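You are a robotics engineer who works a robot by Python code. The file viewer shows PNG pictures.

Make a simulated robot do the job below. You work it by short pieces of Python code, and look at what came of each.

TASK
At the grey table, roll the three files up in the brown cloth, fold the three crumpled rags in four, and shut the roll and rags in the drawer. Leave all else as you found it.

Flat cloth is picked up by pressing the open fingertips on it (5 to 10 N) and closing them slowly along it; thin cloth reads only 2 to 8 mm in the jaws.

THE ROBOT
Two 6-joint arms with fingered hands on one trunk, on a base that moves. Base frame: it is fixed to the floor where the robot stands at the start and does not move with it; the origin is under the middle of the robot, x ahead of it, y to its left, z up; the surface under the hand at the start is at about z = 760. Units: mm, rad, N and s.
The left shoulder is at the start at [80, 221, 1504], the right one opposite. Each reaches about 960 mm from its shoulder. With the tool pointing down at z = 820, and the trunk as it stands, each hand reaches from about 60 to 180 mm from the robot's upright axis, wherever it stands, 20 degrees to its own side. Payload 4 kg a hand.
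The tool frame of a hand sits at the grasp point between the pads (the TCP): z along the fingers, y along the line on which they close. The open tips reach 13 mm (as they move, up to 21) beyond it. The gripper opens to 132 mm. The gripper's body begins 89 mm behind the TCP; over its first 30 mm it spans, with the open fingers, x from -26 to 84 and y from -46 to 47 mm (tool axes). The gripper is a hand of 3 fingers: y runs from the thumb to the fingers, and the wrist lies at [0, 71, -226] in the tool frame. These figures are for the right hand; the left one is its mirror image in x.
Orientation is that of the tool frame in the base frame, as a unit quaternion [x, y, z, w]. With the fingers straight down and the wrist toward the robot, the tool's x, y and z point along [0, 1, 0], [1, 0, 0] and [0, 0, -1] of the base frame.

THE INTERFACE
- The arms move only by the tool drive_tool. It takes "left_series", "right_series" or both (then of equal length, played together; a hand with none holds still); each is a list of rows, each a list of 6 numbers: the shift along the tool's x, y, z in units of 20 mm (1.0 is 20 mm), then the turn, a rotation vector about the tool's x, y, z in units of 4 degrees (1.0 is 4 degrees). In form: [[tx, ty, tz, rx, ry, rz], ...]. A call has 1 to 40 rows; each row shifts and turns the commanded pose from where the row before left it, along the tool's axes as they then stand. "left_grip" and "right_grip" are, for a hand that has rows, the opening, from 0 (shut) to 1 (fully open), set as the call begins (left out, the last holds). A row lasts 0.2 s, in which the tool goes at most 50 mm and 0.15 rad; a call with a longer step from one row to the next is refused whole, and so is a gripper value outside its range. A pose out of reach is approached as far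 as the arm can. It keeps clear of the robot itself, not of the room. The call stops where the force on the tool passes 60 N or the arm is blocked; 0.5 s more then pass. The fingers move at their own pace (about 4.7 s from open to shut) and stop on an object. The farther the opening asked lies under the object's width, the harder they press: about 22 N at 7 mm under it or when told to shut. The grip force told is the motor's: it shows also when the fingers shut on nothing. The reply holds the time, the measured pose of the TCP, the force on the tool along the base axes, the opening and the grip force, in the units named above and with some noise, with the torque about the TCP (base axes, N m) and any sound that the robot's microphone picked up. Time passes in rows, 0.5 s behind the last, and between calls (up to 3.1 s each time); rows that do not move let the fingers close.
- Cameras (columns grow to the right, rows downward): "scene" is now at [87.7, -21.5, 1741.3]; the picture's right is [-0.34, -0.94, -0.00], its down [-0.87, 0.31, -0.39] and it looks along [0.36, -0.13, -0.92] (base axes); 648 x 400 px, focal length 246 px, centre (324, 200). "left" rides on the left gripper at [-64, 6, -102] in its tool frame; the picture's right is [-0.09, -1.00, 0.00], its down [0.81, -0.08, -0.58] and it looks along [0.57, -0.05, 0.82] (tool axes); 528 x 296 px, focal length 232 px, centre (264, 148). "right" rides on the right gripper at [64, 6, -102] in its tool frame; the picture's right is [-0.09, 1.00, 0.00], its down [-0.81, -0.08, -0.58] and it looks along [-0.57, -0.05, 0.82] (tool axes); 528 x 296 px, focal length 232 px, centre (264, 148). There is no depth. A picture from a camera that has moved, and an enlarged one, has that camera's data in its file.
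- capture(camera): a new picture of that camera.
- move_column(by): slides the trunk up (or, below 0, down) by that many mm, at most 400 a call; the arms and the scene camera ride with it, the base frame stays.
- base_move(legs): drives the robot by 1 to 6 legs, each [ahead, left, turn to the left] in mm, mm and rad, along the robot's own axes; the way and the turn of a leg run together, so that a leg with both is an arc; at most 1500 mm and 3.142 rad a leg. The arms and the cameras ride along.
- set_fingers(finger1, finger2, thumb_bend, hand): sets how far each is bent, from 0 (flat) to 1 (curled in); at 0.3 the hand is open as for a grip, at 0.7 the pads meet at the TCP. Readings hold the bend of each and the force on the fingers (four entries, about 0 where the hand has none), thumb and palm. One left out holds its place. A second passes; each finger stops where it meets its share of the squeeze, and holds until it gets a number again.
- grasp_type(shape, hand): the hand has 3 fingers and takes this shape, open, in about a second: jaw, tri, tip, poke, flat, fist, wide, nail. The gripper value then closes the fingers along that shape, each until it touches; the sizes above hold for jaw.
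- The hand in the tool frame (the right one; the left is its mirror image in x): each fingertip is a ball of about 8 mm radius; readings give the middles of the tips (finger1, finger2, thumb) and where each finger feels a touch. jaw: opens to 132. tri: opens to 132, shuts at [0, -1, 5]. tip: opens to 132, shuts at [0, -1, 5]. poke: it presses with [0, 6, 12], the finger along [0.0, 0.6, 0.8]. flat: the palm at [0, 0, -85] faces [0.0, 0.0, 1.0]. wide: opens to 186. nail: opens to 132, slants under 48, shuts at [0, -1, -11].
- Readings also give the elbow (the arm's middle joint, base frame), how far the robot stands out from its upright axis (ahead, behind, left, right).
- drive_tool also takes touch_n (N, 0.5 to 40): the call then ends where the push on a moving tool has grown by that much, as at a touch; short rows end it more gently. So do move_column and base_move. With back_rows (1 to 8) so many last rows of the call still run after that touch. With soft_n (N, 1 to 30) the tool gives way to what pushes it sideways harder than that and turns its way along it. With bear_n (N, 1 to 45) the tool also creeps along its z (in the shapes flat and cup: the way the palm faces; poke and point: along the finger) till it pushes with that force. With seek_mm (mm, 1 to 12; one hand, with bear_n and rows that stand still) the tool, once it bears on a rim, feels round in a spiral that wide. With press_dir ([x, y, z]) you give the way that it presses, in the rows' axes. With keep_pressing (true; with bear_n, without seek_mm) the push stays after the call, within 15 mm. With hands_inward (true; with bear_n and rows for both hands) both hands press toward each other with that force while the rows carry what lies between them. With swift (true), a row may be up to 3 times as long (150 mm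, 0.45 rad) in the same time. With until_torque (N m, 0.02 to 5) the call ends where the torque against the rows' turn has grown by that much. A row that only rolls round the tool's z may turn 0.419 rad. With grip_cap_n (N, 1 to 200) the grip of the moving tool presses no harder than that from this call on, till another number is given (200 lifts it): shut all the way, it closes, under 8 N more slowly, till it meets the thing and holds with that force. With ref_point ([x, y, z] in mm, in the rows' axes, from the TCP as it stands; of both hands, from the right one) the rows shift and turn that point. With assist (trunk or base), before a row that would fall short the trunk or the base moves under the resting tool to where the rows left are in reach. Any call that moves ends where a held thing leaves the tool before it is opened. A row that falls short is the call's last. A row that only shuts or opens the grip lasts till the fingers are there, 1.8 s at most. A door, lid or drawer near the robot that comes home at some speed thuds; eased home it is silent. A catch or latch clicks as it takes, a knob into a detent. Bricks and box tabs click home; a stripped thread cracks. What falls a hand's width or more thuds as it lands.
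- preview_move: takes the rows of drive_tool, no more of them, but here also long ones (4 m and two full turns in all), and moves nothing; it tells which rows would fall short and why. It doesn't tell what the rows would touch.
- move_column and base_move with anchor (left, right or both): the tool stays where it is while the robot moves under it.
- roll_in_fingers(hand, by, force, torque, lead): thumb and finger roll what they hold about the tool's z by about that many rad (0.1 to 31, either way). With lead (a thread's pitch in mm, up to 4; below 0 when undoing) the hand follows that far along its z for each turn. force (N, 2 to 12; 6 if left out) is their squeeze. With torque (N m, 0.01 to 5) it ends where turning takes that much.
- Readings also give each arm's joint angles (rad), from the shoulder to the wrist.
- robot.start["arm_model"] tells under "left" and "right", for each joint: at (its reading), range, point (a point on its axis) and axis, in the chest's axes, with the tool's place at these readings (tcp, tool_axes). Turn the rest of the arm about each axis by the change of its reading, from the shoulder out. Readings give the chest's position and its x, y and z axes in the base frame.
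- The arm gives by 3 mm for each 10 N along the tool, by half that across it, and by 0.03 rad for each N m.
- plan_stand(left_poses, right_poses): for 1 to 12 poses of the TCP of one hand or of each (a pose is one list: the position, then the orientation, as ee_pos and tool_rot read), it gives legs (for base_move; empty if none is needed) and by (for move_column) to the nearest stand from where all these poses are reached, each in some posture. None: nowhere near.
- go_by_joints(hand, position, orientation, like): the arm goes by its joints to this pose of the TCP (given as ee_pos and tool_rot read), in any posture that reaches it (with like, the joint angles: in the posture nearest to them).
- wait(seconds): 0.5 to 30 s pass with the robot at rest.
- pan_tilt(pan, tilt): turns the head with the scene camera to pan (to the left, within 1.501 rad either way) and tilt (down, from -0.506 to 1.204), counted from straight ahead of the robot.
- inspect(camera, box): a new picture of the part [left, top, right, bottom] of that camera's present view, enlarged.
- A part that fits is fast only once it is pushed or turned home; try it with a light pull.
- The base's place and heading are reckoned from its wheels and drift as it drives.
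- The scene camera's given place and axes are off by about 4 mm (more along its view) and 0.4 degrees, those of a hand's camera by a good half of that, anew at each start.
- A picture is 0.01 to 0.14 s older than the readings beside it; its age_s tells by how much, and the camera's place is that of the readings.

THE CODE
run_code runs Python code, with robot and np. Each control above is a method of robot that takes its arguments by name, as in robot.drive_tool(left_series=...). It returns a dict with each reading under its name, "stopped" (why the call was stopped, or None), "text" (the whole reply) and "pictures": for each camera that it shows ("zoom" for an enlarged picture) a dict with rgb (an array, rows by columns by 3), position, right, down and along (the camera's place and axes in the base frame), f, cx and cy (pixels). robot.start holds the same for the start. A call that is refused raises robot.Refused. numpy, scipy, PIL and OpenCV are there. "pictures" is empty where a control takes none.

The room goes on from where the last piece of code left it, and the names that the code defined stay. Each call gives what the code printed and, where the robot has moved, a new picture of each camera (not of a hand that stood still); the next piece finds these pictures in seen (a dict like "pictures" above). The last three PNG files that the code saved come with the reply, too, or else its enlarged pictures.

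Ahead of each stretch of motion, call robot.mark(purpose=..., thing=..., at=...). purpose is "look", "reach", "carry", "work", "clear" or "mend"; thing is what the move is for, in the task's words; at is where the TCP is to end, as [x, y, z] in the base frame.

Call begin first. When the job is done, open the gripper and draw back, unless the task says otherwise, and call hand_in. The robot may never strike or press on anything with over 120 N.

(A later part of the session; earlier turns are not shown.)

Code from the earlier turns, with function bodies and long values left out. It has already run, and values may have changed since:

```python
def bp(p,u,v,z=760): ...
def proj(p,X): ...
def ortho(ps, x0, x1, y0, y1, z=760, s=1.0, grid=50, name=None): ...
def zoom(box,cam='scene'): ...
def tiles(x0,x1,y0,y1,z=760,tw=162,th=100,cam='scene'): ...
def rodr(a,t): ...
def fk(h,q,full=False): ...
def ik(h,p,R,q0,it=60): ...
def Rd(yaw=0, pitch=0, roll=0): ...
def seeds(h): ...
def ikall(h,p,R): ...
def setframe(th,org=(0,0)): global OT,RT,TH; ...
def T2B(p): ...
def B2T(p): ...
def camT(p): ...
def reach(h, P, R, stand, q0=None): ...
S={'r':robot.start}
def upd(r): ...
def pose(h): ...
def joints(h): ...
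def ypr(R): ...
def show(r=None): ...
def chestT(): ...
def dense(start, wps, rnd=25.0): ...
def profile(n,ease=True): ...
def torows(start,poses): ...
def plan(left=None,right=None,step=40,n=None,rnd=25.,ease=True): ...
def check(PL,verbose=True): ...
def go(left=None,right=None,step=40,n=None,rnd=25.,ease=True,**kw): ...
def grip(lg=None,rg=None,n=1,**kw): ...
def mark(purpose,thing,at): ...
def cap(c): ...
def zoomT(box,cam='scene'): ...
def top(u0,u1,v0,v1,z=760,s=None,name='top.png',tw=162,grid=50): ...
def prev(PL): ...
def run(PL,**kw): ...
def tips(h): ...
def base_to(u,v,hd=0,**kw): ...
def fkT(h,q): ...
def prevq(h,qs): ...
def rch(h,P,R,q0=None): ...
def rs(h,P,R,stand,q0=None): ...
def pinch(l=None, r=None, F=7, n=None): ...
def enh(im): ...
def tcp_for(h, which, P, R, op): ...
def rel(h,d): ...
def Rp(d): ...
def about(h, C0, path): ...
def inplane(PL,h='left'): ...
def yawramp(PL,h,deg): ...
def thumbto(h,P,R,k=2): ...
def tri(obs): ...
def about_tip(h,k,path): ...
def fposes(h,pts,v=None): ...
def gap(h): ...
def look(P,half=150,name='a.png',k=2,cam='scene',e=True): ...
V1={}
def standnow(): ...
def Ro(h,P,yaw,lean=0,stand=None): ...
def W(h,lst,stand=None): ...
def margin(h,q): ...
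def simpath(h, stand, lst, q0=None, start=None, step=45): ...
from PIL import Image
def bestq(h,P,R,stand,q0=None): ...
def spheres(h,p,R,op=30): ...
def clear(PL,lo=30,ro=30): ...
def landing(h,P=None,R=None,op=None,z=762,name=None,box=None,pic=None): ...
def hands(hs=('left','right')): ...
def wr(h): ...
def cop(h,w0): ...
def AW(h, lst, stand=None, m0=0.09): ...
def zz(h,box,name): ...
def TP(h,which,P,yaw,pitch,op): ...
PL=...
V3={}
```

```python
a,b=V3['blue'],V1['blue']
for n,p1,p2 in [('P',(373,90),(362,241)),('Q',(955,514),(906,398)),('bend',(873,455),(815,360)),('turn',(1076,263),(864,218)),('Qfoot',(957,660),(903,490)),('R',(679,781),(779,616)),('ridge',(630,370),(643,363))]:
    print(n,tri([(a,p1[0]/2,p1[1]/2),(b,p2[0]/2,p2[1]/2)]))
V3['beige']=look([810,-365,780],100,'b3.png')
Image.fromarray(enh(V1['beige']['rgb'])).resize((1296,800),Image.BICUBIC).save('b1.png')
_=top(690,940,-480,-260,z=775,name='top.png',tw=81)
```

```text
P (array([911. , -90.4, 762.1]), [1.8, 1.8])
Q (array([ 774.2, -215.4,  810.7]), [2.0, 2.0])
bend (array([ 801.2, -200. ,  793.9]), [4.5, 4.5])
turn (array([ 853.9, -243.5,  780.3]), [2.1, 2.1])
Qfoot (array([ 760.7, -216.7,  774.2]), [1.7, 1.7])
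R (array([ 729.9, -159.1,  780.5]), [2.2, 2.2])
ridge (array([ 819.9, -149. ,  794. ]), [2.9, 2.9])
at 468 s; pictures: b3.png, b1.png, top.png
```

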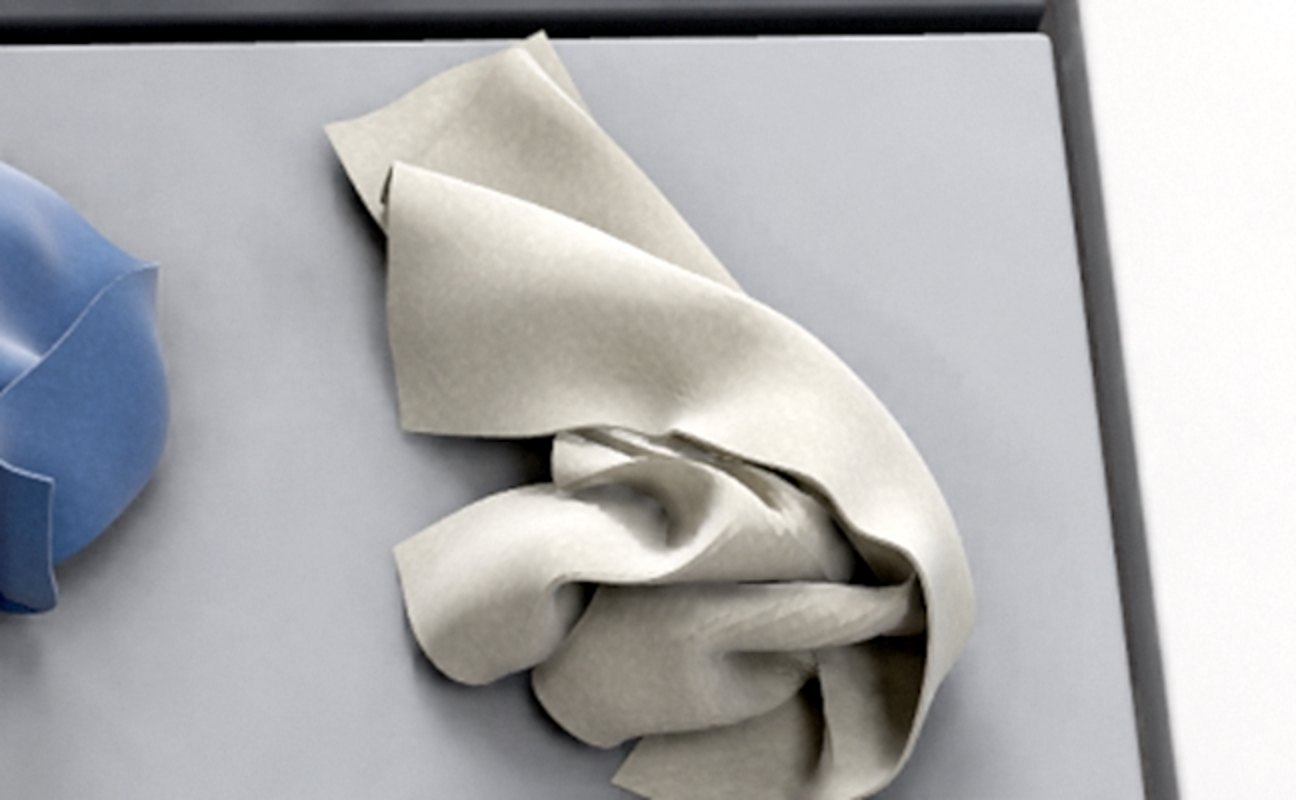

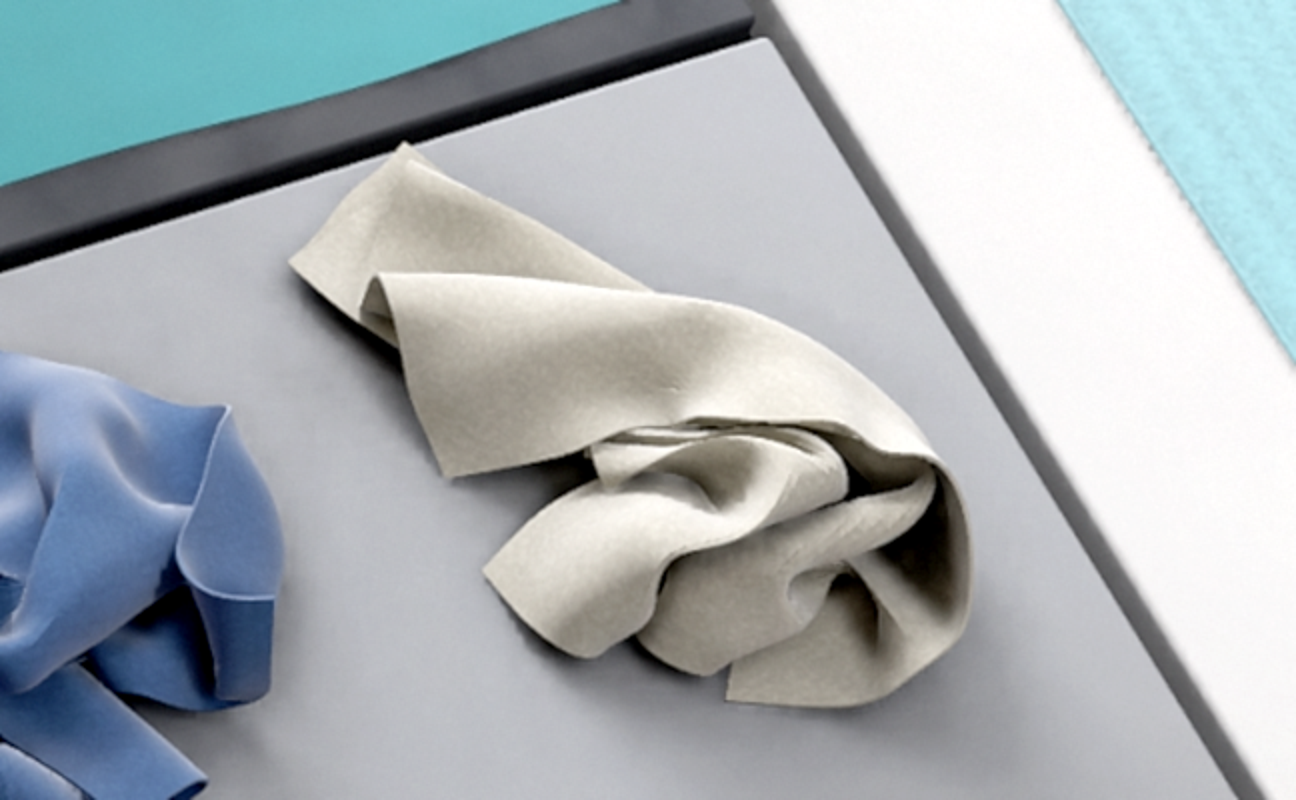

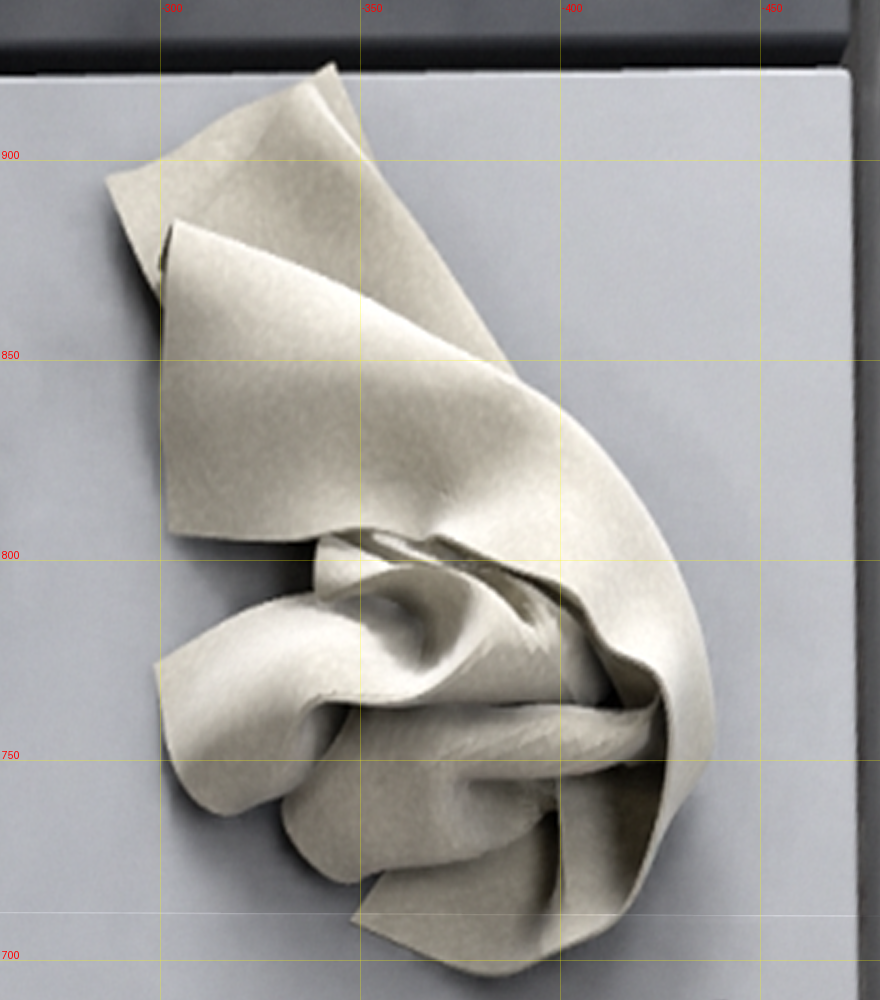

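```python
for U in (290,320,350):
  for V in (-174,-130):
    for cz in (1460,1430,1400,1370):
        st=(U,V,cz)
        print(st,[round(float(bestq('left',[877,-124,775],Rd(y),st,joints('left'))[0]),2) for y in (45,60,75)],[round(float(bestq('right',[781,-210,z],Rd(-40,p),st,joints('right'))[0]),2) for z,p in ((795,0),(795,10),(840,15))],end=' ; ')
    print()
print(S['r']['stands out'])
zs=zoomT([230,240,420,300]);Image.fromarray(np.clip(zs['rgb']*2.2,0,255).astype(np.uint8)).resize((1296,800),Image.BICUBIC).save('a.png')
```

```text
(290, -174, 1460) [-1.0, 0.06, 0.34] [0.22, 0.29, 0.21] ; (290, -174, 1430) [0.21, 0.4, 0.55] [0.13, 0.21, 0.13] ; (290, -174, 1400) [0.27, 0.37, 0.49] [0.06, 0.13, 0.05] ; (290, -174, 1370) [0.17, 0.28, 0.41] [-1.0, 0.05, -1.0] ; 
(290, -130, 1460) [-1.0, -1.0, 0.21] [0.16, 0.24, 0.16] ; (290, -130, 1430) [-1.0, 0.29, 0.47] [0.07, 0.16, 0.08] ; (290, -130, 1400) [0.34, 0.44, 0.56] [-1.0, 0.07, 0.0] ; (290, -130, 1370) [0.24, 0.35, 0.48] [-1.0, -1.0, -1.0] ; 
(320, -174, 1460) [0.28, 0.44, 0.57] [0.2, 0.28, 0.2] ; (320, -174, 1430) [0.3, 0.4, 0.53] [0.12, 0.2, 0.12] ; (320, -174, 1400) [0.2, 0.32, 0.45] [0.04, 0.12, 0.04] ; (320, -174, 1370) [0.12, 0.24, 0.38] [-1.0, 0.04, -1.0] ; 
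(320, -130, 1460) [0.08, 0.34, 0.5] [0.13, 0.23, 0.15] ; (320, -130, 1430) [0.38, 0.48, 0.6] [0.06, 0.14, 0.07] ; (320, -130, 1400) [0.27, 0.39, 0.52] [-1.0, 0.06, -1.0] ; (320, -130, 1370) [0.18, 0.31, 0.45] [-1.0, -1.0, -1.0] ; 
(350, -174, 1460) [0.35, 0.45, 0.58] [0.19, 0.27, 0.2] ; (350, -174, 1430) [0.25, 0.37, 0.51] [0.11, 0.19, 0.12] ; (350, -174, 1400) [0.16, 0.29, 0.43] [0.04, 0.11, 0.04] ; (350, -174, 1370) [0.08, 0.22, 0.36] [-1.0, 0.04, -1.0] ; 
(350, -130, 1460) [0.42, 0.52, 0.66] [0.12, 0.22, 0.15] ; (350, -130, 1430) [0.32, 0.43, 0.57] [0.05, 0.14, 0.07] ; (350, -130, 1400) [0.23, 0.36, 0.5] [-1.0, 0.06, -1.0] ; (350, -130, 1370) [0.15, 0.28, 0.43] [-1.0, -1.0, -1.0] ; 
[450.0, 290.0, 430.0, 340.0]
at 468 s; pictures: a.png
```

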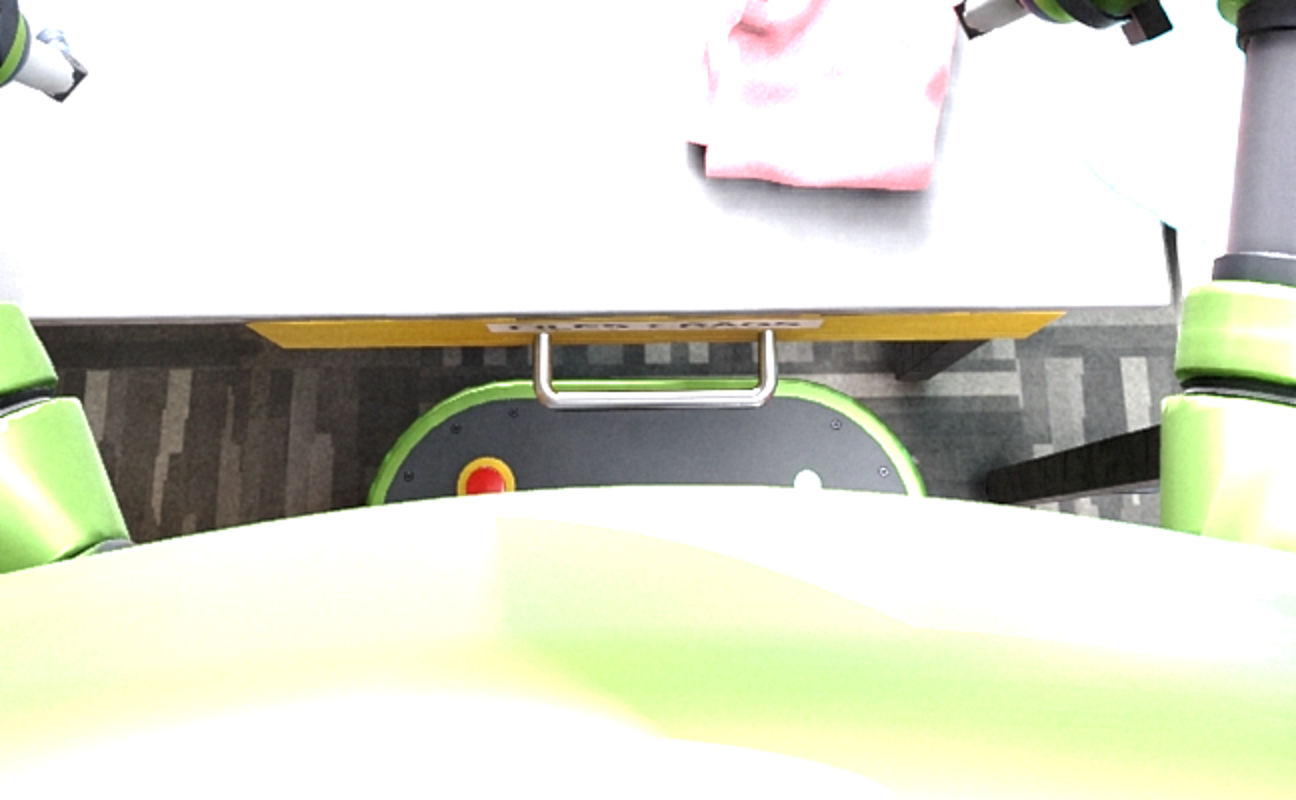

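```python
print('leg foot',bp(zs,897/2,380/2,0).round(),bp(zs,920/2,378/2,0).round(),'white leg',bp(zs,988/2,490/2,0).round())
for z in (200,250,300): print('base',z,bp(zs,368/2,500/2,z).round(),bp(zs,927/2,497/2,z).round(),bp(zs,650/2,378/2,z).round())
for U in (335,345,355):
    st=(U,-174,1495.6)
    print(st,[round(float(bestq('left',[877,-124,774],Rd(y),st,joints('left'))[0]),2) for y in (45,52,60,70)])
    st=(U,-174,1475)
    print(st,[round(float(bestq('left',[877,-124,774],Rd(y),st,joints('left'))[0]),2) for y in (45,52,60,70)])
```

```text
leg foot [ 404. -436.    0.] [ 406. -459.    0.] white leg [ 299. -519.    0.]
base 200 [284.  58. 200.] [ 285. -426.  200.] [ 386. -187.  200.]
base 250 [282.  50. 250.] [ 283. -418.  250.] [ 380. -187.  250.]
base 300 [280.  42. 300.] [ 281. -410.  300.] [ 375. -186.  300.]
(335, -174, 1495.6) [-1.0, 0.11, 0.26, 0.38]
(335, -174, 1475) [0.28, 0.36, 0.44, 0.53]
(345, -174, 1495.6) [0.16, 0.26, 0.36, 0.46]
(345, -174, 1475) [0.38, 0.45, 0.51, 0.59]
(355, -174, 1495.6) [0.29, 0.36, 0.44, 0.52]
(355, -174, 1475) [0.4, 0.44, 0.5, 0.58]
at 468 s; pictures: none, as the robot has not moved
```

```python
for cz in (1495,1480,1465):
    st=(345,-128,cz)
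    print(st,[round(float(bestq('left',[877,-124,774],Rd(y),st,joints('left'))[0]),2) for y in (45,52,60,70)],[round(float(bestq('right',[781,-210,z],Rd(-40,p),st,joints('right'))[0]),2) for z,p in ((795,0),(795,10),(840,15))])
mark('reach','blue rag',[730,-354,835])
h=np.radians(-0.2)
x,y,_h=S['r']['robot x, y, heading'];cur=B2T([x,y,0])
r=upd(robot.base_move(legs=[[50.,float(-128-cur[1]),0.],[float(345-cur[0]-50),0.,0.]]));show()
r=upd(robot.move_column(by=-26));show()
_=top(700,940,-280,-30,z=775,name='top.png',tw=81)
```

```text
(345, -128, 1495) [-1.0, 0.06, 0.24, 0.36] [0.22, 0.32, 0.24]
(345, -128, 1480) [0.19, 0.29, 0.38, 0.48] [0.18, 0.27, 0.2]
(345, -128, 1465) [0.35, 0.42, 0.49, 0.58] [0.13, 0.23, 0.16]
t 470.5 stopped: None | base [ 346. -128.] -0.4 chest z 1495.6
  left [721.3 218.2 879.5] ypr [ 52.   21.2 -11.7] open 59.6 gripF 0.1 F [0.8 0.7 0.2] ff [0.0, 0.1, 0.1, 0.0, 0.0, 0.0] q [ 0.52 -0.24  1.89  0.28 -1.89  0.34]
  right [ 726.3 -351.3  865.9] ypr [-65.6   5.2  10.8] open 36.1 gripF 0.1 F [-1.9 -2.9 -1.9] ff [0.0, 0.1, 0.0, 0.0, 0.0, 0.0] q [ 0.22 -0.24  1.83  0.6  -1.82  0.93]
t 471.6 stopped: None | base [ 347. -128.] -0.4 chest z 1470.1
  left [724.8 217.9 853.2] ypr [ 51.9  21.2 -11.5] open 59.6 gripF 0.0 F [0.9 0.6 0.5] ff [0.0, 0.1, 0.0, 0.1, 0.0, 0.1] q [ 0.52 -0.24  1.89  0.28 -1.89  0.34]
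  right [ 729.  -351.3  838.4] ypr [-65.5   5.1  10.7] open 36.1 gripF 0.0 F [-1.7 -3.4 -1.5] ff [0.1, 0.0, 0.0, 0.0, 0.0, 0.1] q [ 0.22 -0.24  1.83  0.6  -1.82  0.93]
at 472 s; pictures: scene, right, left, top.png
```

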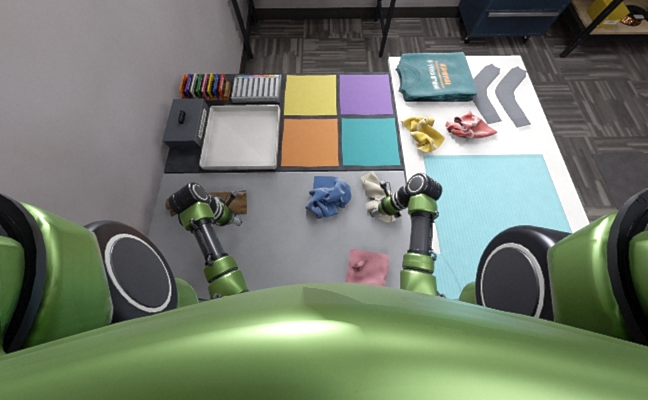

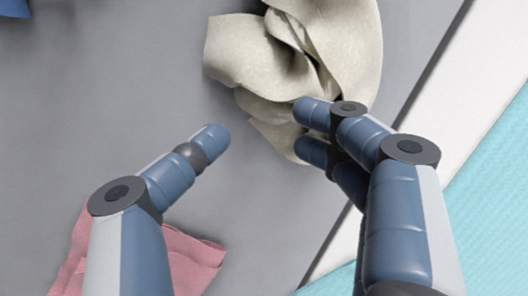

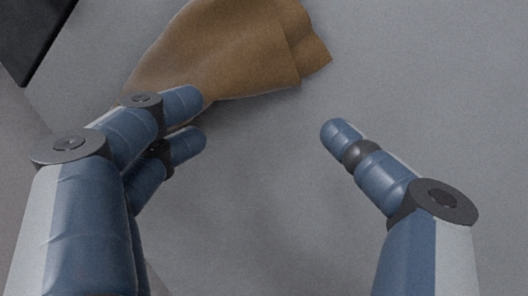

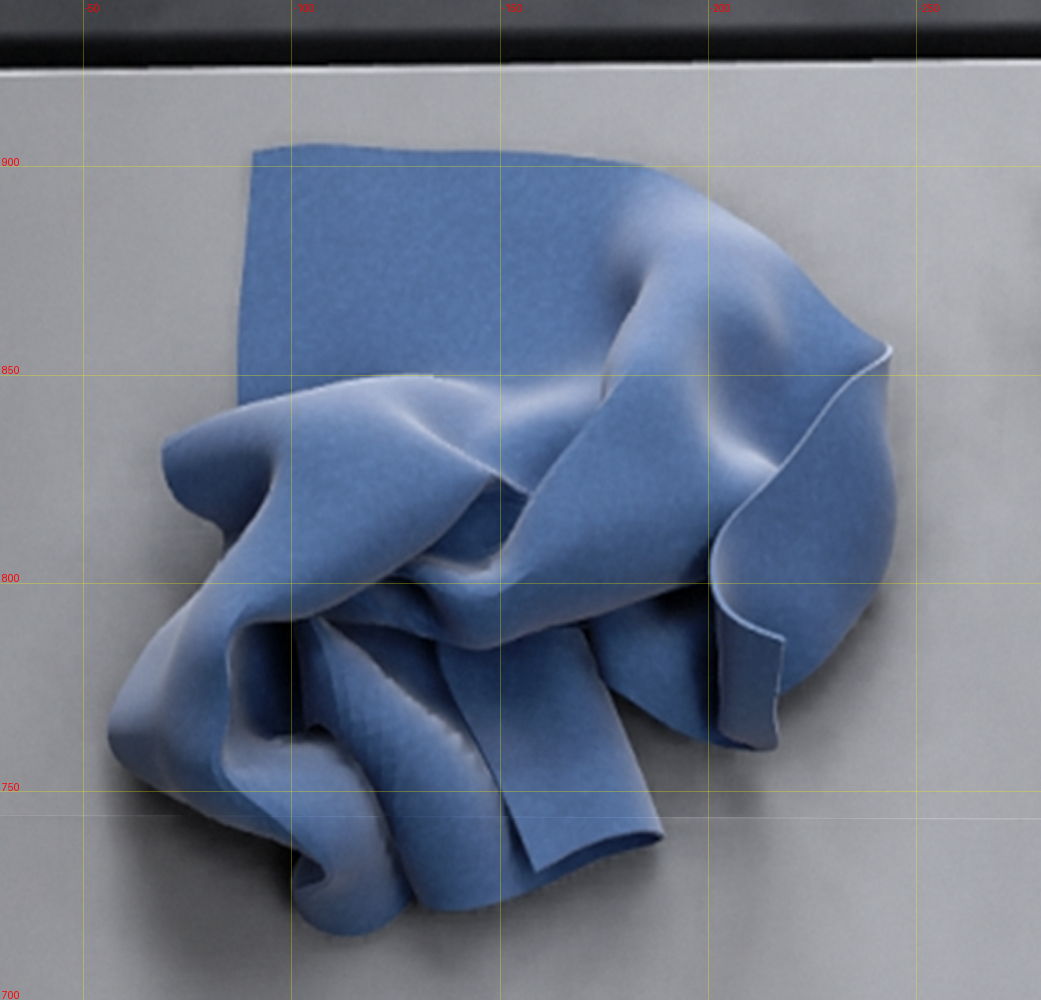

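```python
mark('reach','blue rag',[780,-212,848])
PL=plan(left=AW('left',[(790,110,862,50,14),(868,-25,850,48,8)]),right=AW('right',[(745,-310,856,-55,12),(778,-213,848,-40,10)]),step=40,rnd=20)
print(clear(PL,40,30))
run(PL,lg=40,rg=30)
hands();zs=look([790,-210,790],60,'a.png')
```

```text
l (790, 110, 862, 50) lean 18.0 m 0.09 | l (868, -25, 850, 48) lean 8.0 m 0.17 | 
r (745, -310, 856, -55) lean 12.0 m 0.12 | r (778, -213, 848, -40) lean 10.0 m 0.13 | 
[425 390 343 295 244 194 145 104  85]
t 474.0 stopped: None | base [ 347. -128.] -0.4 chest z 1470.1
  left [867.7 -25.3 850.1] ypr [48.3  3.8 -7.1] open 39.9 gripF 0.0 F [0.3 1.7 1.4] ff [0.1, 0.0, 0.1, 0.1, 0.0, 0.1] q [-0.12  0.21  1.38  0.6  -1.84  1.  ]
  right [ 777.5 -213.8  847.8] ypr [-40.4   4.7   8.6] open 29.6 gripF 0.1 F [-1.5 -2.2 -1.2] ff [0.0, 0.0, 0.1, 0.1, 0.0, 0.1] q [-0.21 -0.02  1.64  0.59 -1.88  0.97]
   left joints allow a turn about the tool's z of: [0.349, -1.92] | right joints allow a turn about the tool's z of: [1.92, -0.175]
gaps 57.0 45.8
at 474 s; pictures: scene, right, left, left.png, right.png, a.png
```

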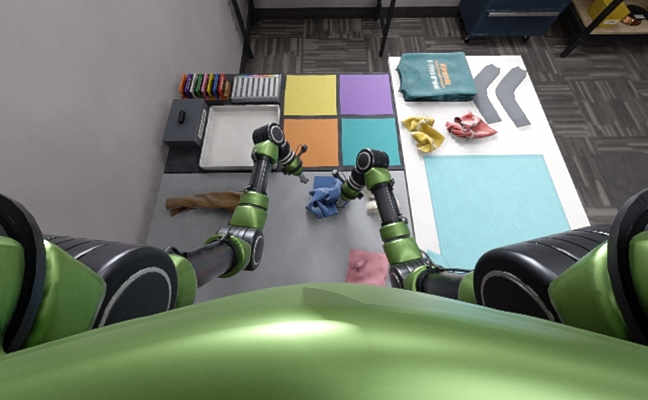

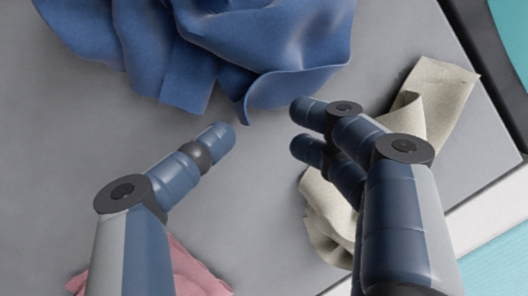

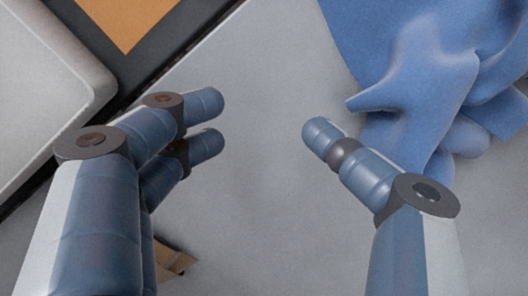

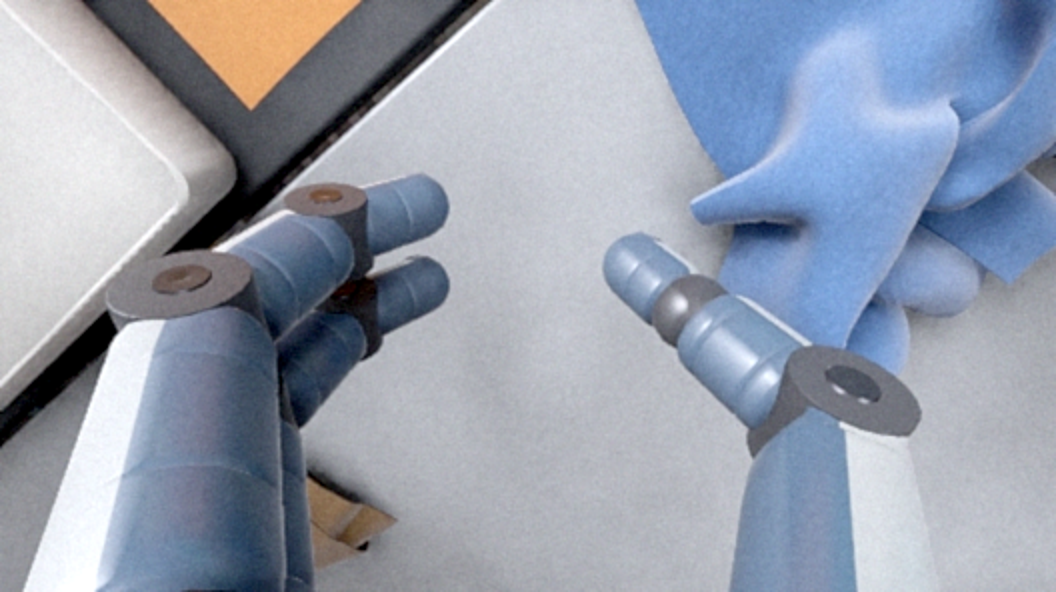

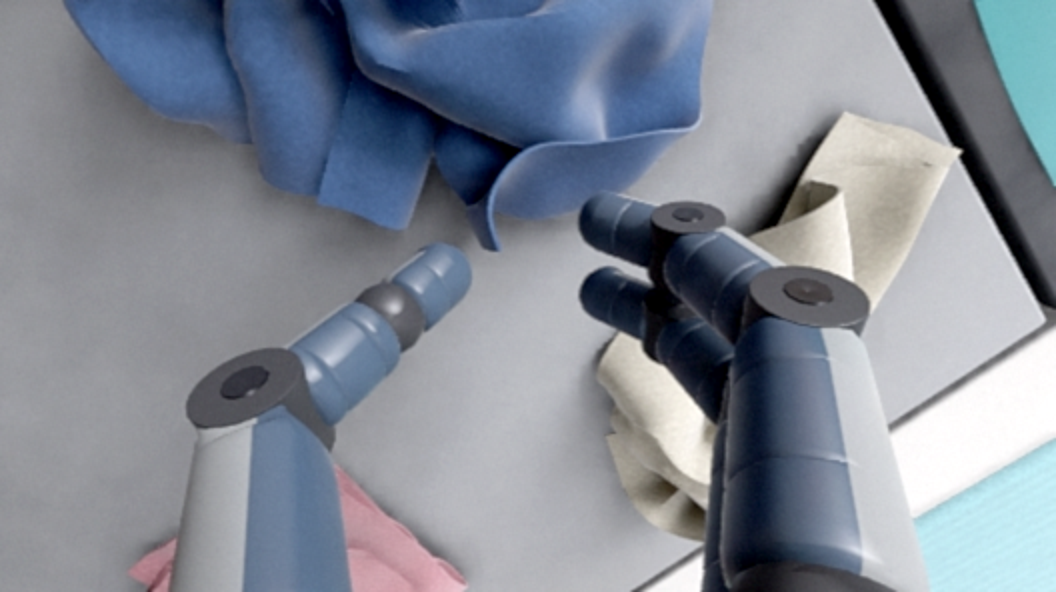

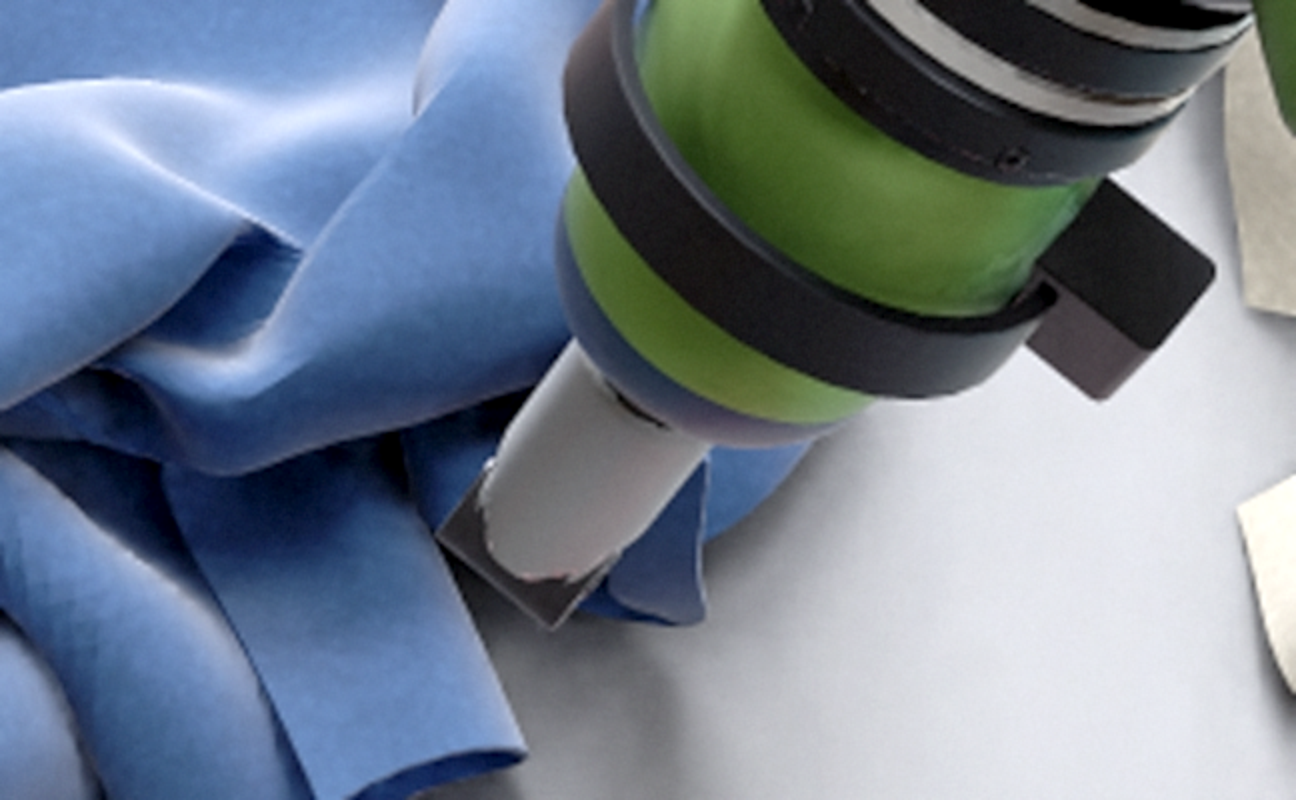

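```python
pr=S['right_pic'];ps=S['top'][0]
# points read from the earlier top view (plane z=775) give rays from the scene camera
def ray_from_top(u,v,z=775): 
    c=proj(ps,[u,v,z]);return (ps,c[0],c[1])
for n,t,px in [('Q',(787,-218),(497,249)),('e1',(793,-205),(491,200)),('bend',(808,-202),(525,150)),('turn',(856,-244),(698,122)),('foot',(760,-216),(468,207))]:
    print(n,tri([ray_from_top(*t),(pr,px[0]/2,px[1]/2)]))
print(tips('right').round())
```

```text
Q (array([ 769. , -212.2,  821.3]), [1.4, 1.4])
e1 (array([ 777.7, -201. ,  814.3]), [0.8, 0.8])
bend (array([ 795.4, -199.1,  806.2]), [0.5, 0.5])
turn (array([ 844.8, -239.5,  793.7]), [3.2, 3.2])
foot (array([ 760.9, -209.6,  770. ]), [6.8, 6.8])
[[ 803. -219.  846.]
 [ 788. -236.  843.]
 [ 760. -198.  842.]]
at 474 s; pictures: none, as the robot has not moved
```

```python
mark('reach','blue rag',[775,-206,799])
go(right=[([774,-208,822],Ro('right',[774,-208,822],-42,7)),([775,-206,799],Ro('right',[775,-206,799],-42,4))],step=16,rnd=10,rg=25)
mark('work','blue rag',[775,-206,799])
grip(rg=0,n=6)
print(S['r']['right_fingertips']);hands(['right'])
```

```text
t 475.5 stopped: None | base [ 347. -128.] -0.4 chest z 1470.1
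  left [867.8 -25.3 850.1] ypr [48.3  3.8 -7.2] open 39.9 gripF 0.2 F [0.5 1.1 1.7] ff [0.1, 0.1, 0.1, 0.0, 0.0, 0.0] q [-0.12  0.21  1.38  0.6  -1.84  1.  ]
  right [ 775.4 -205.9  799.2] ypr [-41.8   1.9   4. ] open 23.5 gripF 0.0 F [-1.5 -2.2 -1.4] ff [0.1, 0.1, 0.0, 0.0, 0.1, 0.1] q [-0.24  0.05  1.42  0.58 -1.8   0.98]
   right joints allow a turn about the tool's z of: [1.92, -0.524]
t 477.3 stopped: None | base [ 347. -128.] -0.4 chest z 1470.1
  left [867.9 -25.3 850. ] ypr [48.3  3.8 -7.2] open 39.9 gripF 0.0 F [0.2 1.3 1.5] ff [0.0, 0.0, 0.1, 0.1, 0.0, 0.1] q [-0.12  0.21  1.38  0.6  -1.84  1.  ]
  right [ 775.4 -205.8  799.1] ypr [-41.8   1.9   4. ] open 0.0 gripF 21.6 F [-1.1 -1.5 -1.2] ff [0.0, 0.0, 0.0, 0.1, 0.0, 0.0] q [-0.24  0.05  1.42  0.58 -1.8   0.98]
   right joints allow a turn about the tool's z of: [1.92, -0.524]
[[12.0, 3.3, 4.8], [-13.1, 5.3, 6.2], [0.0, -5.8, 5.3]]
gaps 57.0 10.1
at 477 s; pictures: scene, right, right.png
```

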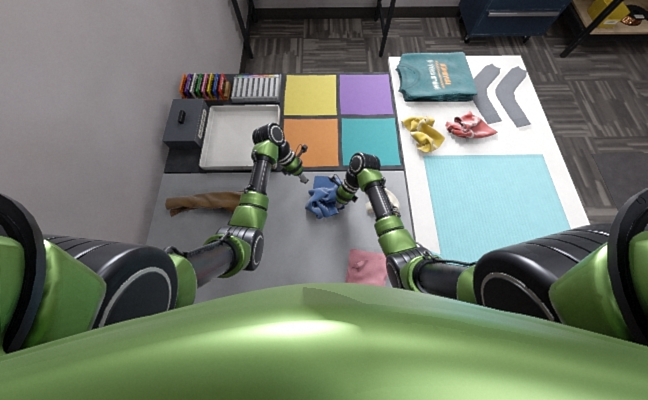

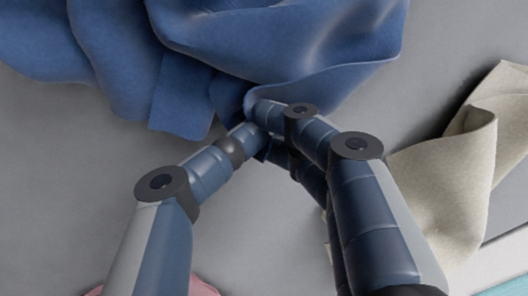

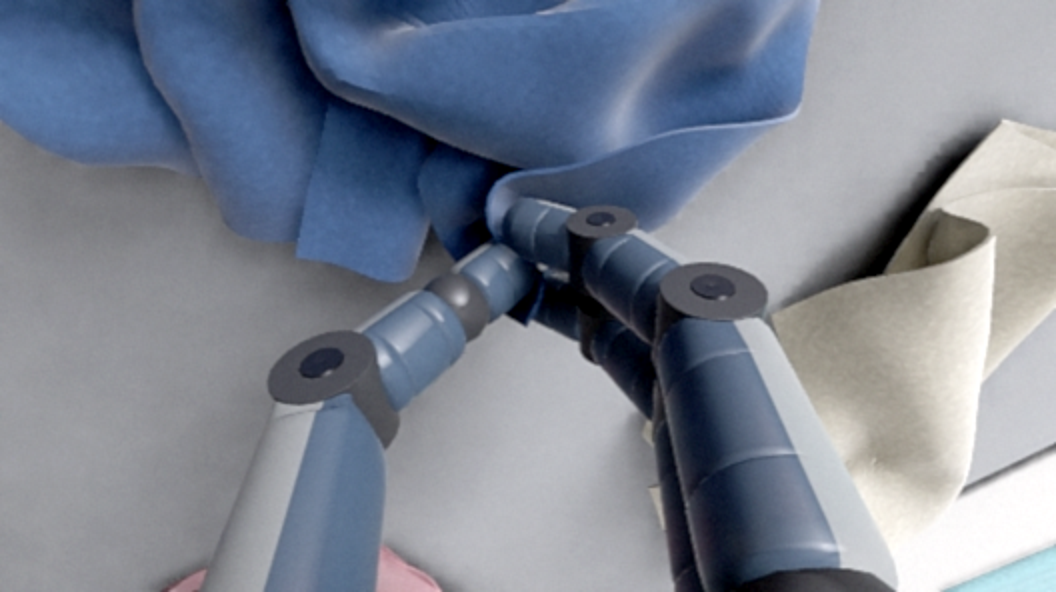

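```python
mark('reach','blue rag',[875,-126,828])
PL=plan(left=AW('left',[(874,-126,828,48,3)]),right=AW('right',[(780,-268,828,-48,10)]),step=26)
print(clear(PL,40,0))
run(PL)
hands(['right']);pl=landing('left',P=[875,-126,775],R=Rd(48),op=40)
_=ortho([pl],800,940,-220,-60,762,6,20,'top2.png');Image.fromarray(enh(np.array(Image.open('top2.png')))).save('top2.png')
```

```text
l (874, -126, 828, 48) lean 3.0 m 0.32 | 
r (780, -268, 828, -48) lean 10.0 m 0.17 | 
[64 61 58 55 50 48]
t 479.6 stopped: None | base [ 347. -128.] -0.4 chest z 1470.1
  left [ 873.9 -126.3  827.8] ypr [48.1  0.8 -2.8] open 39.9 gripF 0.0 F [0.7 1.4 1.8] ff [0.0, 0.1, 0.0, 0.1, 0.1, 0.0] q [-0.32  0.37  1.07  0.64 -1.69  1.14]
  right [ 780.1 -268.3  828.1] ypr [-48.5   5.    8.5] open 0.0 gripF 21.9 F [-1.  -2.2 -1.3] ff [0.1, 0.0, 0.0, 0.0, 0.1, 0.0] q [-0.07 -0.05  1.62  0.57 -1.84  0.93]
   left joints allow a turn about the tool's z of: [4.189, -1.745] | right joints allow a turn about the tool's z of: [1.92, -0.349]
gaps 57.0 8.7
at 480 s; pictures: scene, right, left, right.png, left.png, top2.png
```

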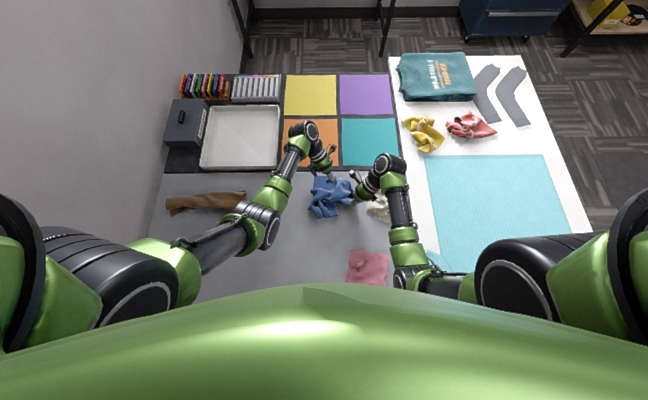

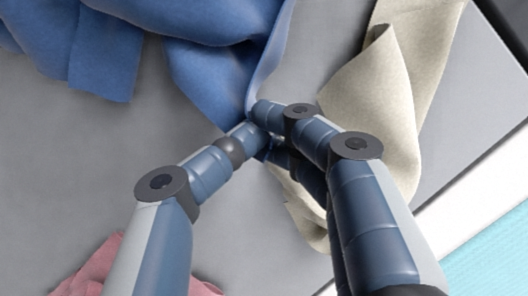

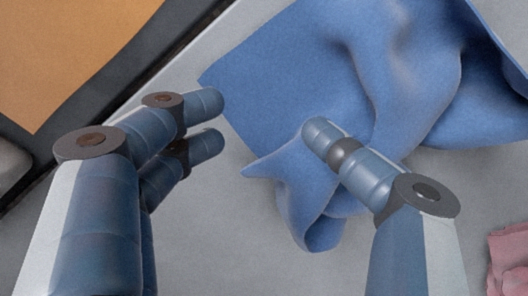

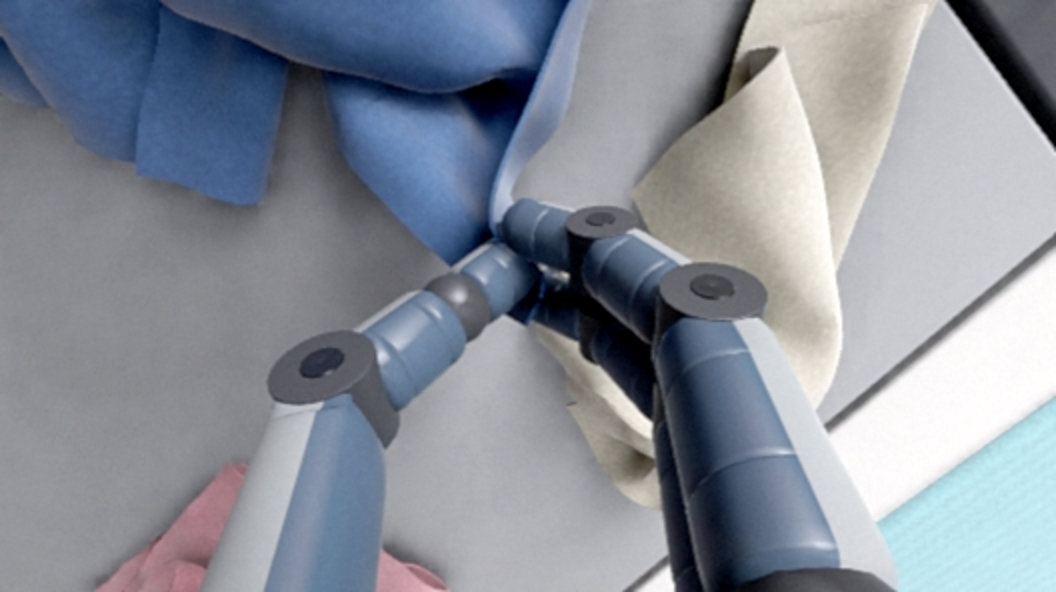

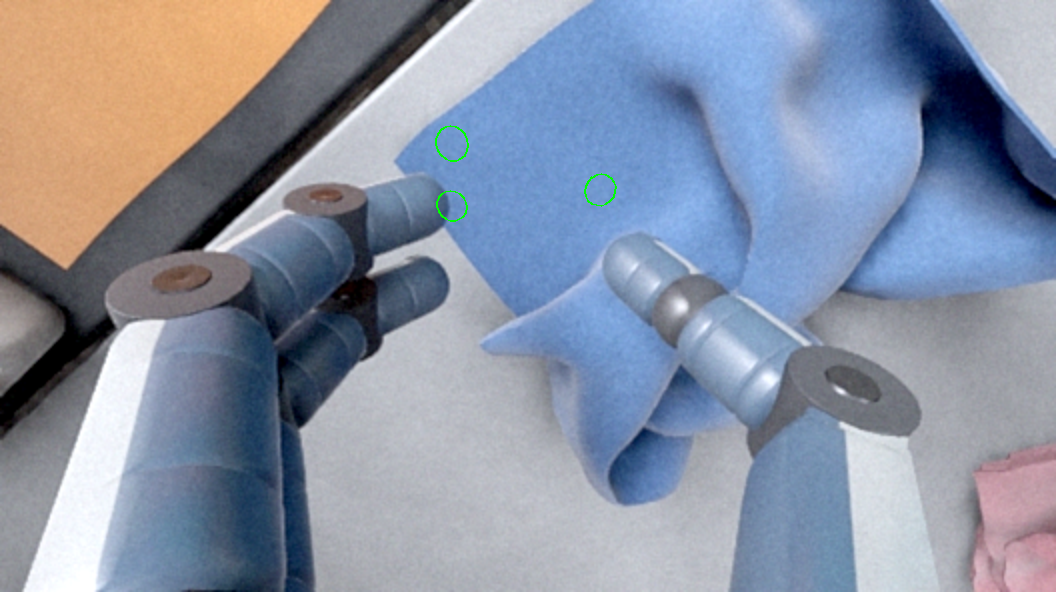

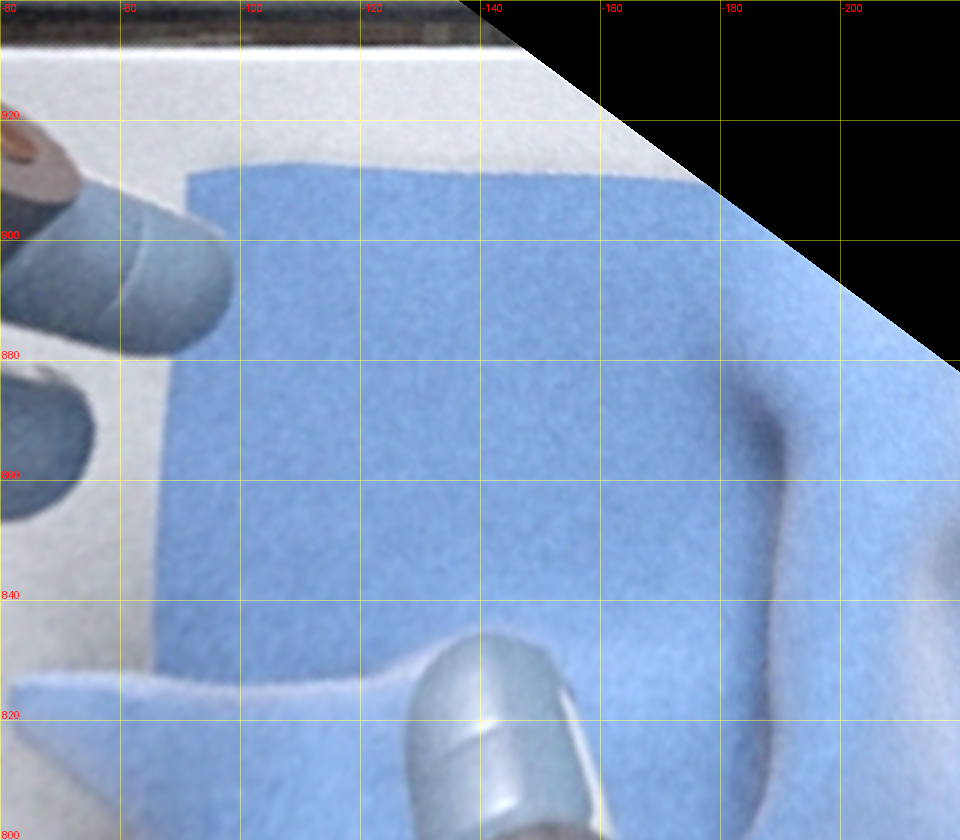

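```python
mark('reach','blue rag',[875,-125,775])
go(left=[([876,-124,795],Rd(43)),([875,-125,775.6],Rd(43))],step=18,rnd=5,lg=40)
mark('work','blue rag',[875,-125,775])
pinch(l=40,F=8)
print(S['r']['left_fingertips']);hands(['left'])
```

```text
t 480.8 stopped: None | base [ 347. -128.] -0.4 chest z 1470.1
  left [ 874.1 -123.5  775.7] ypr [42.8 -0.2 -0.3] open 39.9 gripF 0.0 F [0.5 1.1 3.2] ff [0.0, 0.1, 0.0, 0.0, 0.1, 0.1] q [-0.32  0.52  0.67  0.6  -1.57  0.95]
  right [ 779.8 -268.3  828.2] ypr [-48.5   5.    8.5] open 0.0 gripF 22.1 F [-0.6 -1.6 -1.2] ff [0.0, 0.0, 0.0, 0.1, 0.0, 0.0] q [-0.07 -0.05  1.62  0.57 -1.84  0.93]
   left joints allow a turn about the tool's z of: [0.349, -1.745]
t 481.5 stopped: None | base [ 347. -128.] -0.4 chest z 1470.2
  left [ 874.5 -123.7  775.2] ypr [42.9 -0.1 -0.3] open 39.9 gripF 0.1 F [-0.4  1.8  6.2] ff [0.1, 0.0, 0.1, 0.0, 0.1, 0.0] q [-0.32  0.52  0.66  0.6  -1.57  0.94]
  right [ 779.7 -268.3  828.3] ypr [-48.5   5.    8.5] open 0.0 gripF 22.4 F [-0.8 -2.2 -1.1] ff [0.0, 0.0, 0.0, 0.1, 0.0, 0.0] q [-0.07 -0.05  1.62  0.57 -1.84  0.93]
   left joints allow a turn about the tool's z of: [0.349, -1.745]
t 484.1 stopped: None | base [ 347. -128.] -0.4 chest z 1470.1
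  left [ 876.5 -124.4  775.6] ypr [42.8 -0.  -0.4] open 0.0 gripF 22.5 F [0.2 0.7 7.4] ff [0.0, 0.0, 0.1, 0.0, 0.0, 0.0] q [-0.32  0.53  0.65  0.6  -1.56  0.94]
  right [ 780.1 -268.3  828.2] ypr [-48.5   5.    8.5] open 0.0 gripF 22.3 F [-1.2 -2.6 -0.9] ff [0.1, 0.0, 0.0, 0.1, 0.0, 0.0] q [-0.07 -0.05  1.62  0.57 -1.84  0.93]
   left joints allow a turn about the tool's z of: [0.349, -1.745]
[[-11.9, 4.7, 4.6], [11.8, 4.9, 5.9], [-0.2, -7.9, 3.5]]
gaps 12.7 8.7
at 484 s; pictures: scene, left, left.png
```

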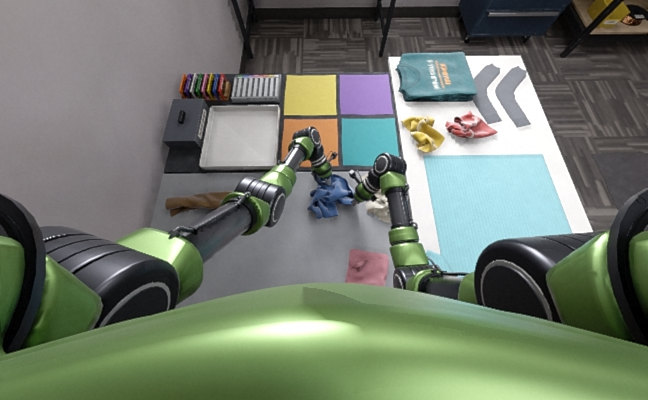

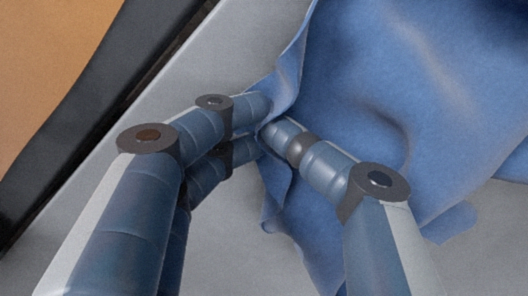

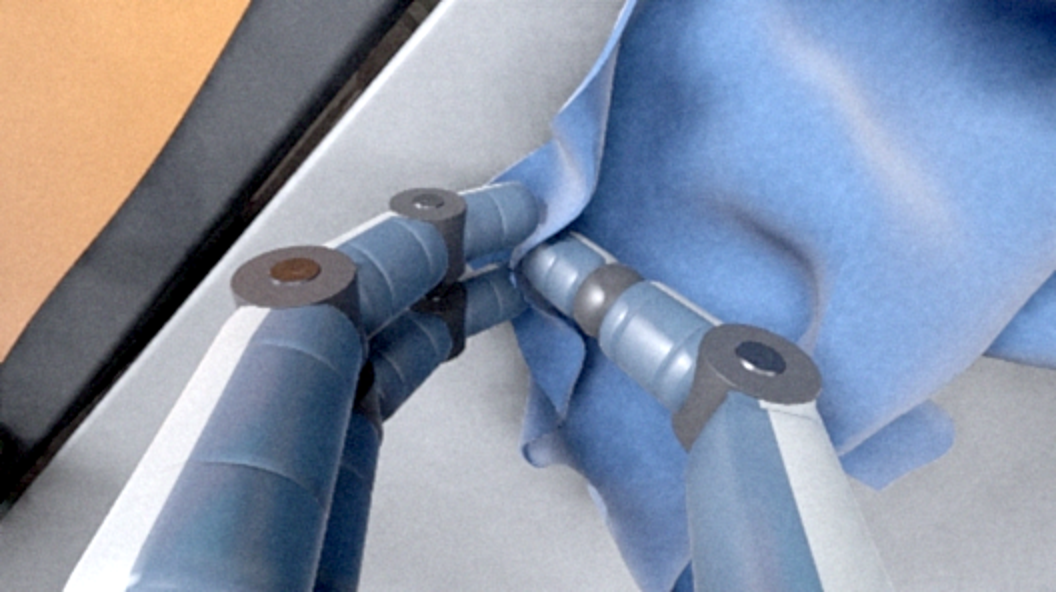

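```python
PL=plan(left=AW('left',[(872,-112,830,43,3),(862,-60,920,38,15),(850,-22,995,33,30)]),right=AW('right',[(790,-268,875,-42,10),(825,-255,955,-28,20),(850,-240,1018,-15,30)]),step=32)
print(clear(PL,0,0).min(),[int(np.linalg.norm(a[0]-b[0])) for a,b in zip(PL['left'],PL['right'])])
mark('work','blue rag',[850,-22,1035])
run(PL)
r=upd(robot.move_column(by=40));show()
hands();zs=look([850,-130,920],190,'a.png')
```

```text
l (872, -112, 830, 43) lean 3.0 m 0.25 | l (862, -60, 920, 38) lean 21.0 m 0.11 | l (850, -22, 995, 33) lean 38.0 m 0.12 | 
r (790, -268, 875, -42) lean 18.0 m 0.12 | r (825, -255, 955, -28) lean 34.0 m 0.1 | r (850, -240, 1018, -15) lean 46.0 m 0.11 | 
63 [181, 181, 182, 186, 191, 197, 203, 208, 212, 216, 219]
t 487.7 stopped: None | base [ 347. -128.] -0.4 chest z 1470.1
  left [849.  -21.4 992.8] ypr [ 39.5  24.  -29.6] open 0.0 gripF 21.7 F [ 1.2  0.1 -0.2] ff [0.0, 0.1, 0.1, 0.0, 0.1, 0.0] q [-0.1  -0.07  2.07  0.54 -1.89  0.72]
  right [ 849.7 -241.  1018.7] ypr [-25.1  38.5  27.5] open 0.0 gripF 21.4 F [-1.4 -1.5 -0.2] ff [0.0, 0.1, 0.1, 0.0, 0.1, 0.0] q [-0.15 -0.1   2.16  0.37 -1.9   0.42]
   left joints allow a turn about the tool's z of: [0.349, -2.094] | right joints allow a turn about the tool's z of: [2.443, -3.316]
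t 488.8 stopped: None | base [ 347. -128.] -0.4 chest z 1509.3
  left [ 849.   -21.4 1032.4] ypr [ 39.5  24.  -29.6] open 0.0 gripF 22.2 F [ 0.8  0.3 -0.7] ff [0.0, 0.0, 0.0, 0.0, 0.0, 0.1] q [-0.1  -0.07  2.07  0.54 -1.89  0.72]
  right [ 848.7 -240.9 1057.8] ypr [-25.1  38.5  27.4] open 0.0 gripF 21.9 F [-0.9 -1.6 -0.3] ff [0.1, 0.1, 0.0, 0.1, 0.0, 0.0] q [-0.15 -0.11  2.16  0.37 -1.9   0.42]
gaps 11.9 8.7
at 490 s; pictures: scene, right, left, left.png, right.png, a.png
```

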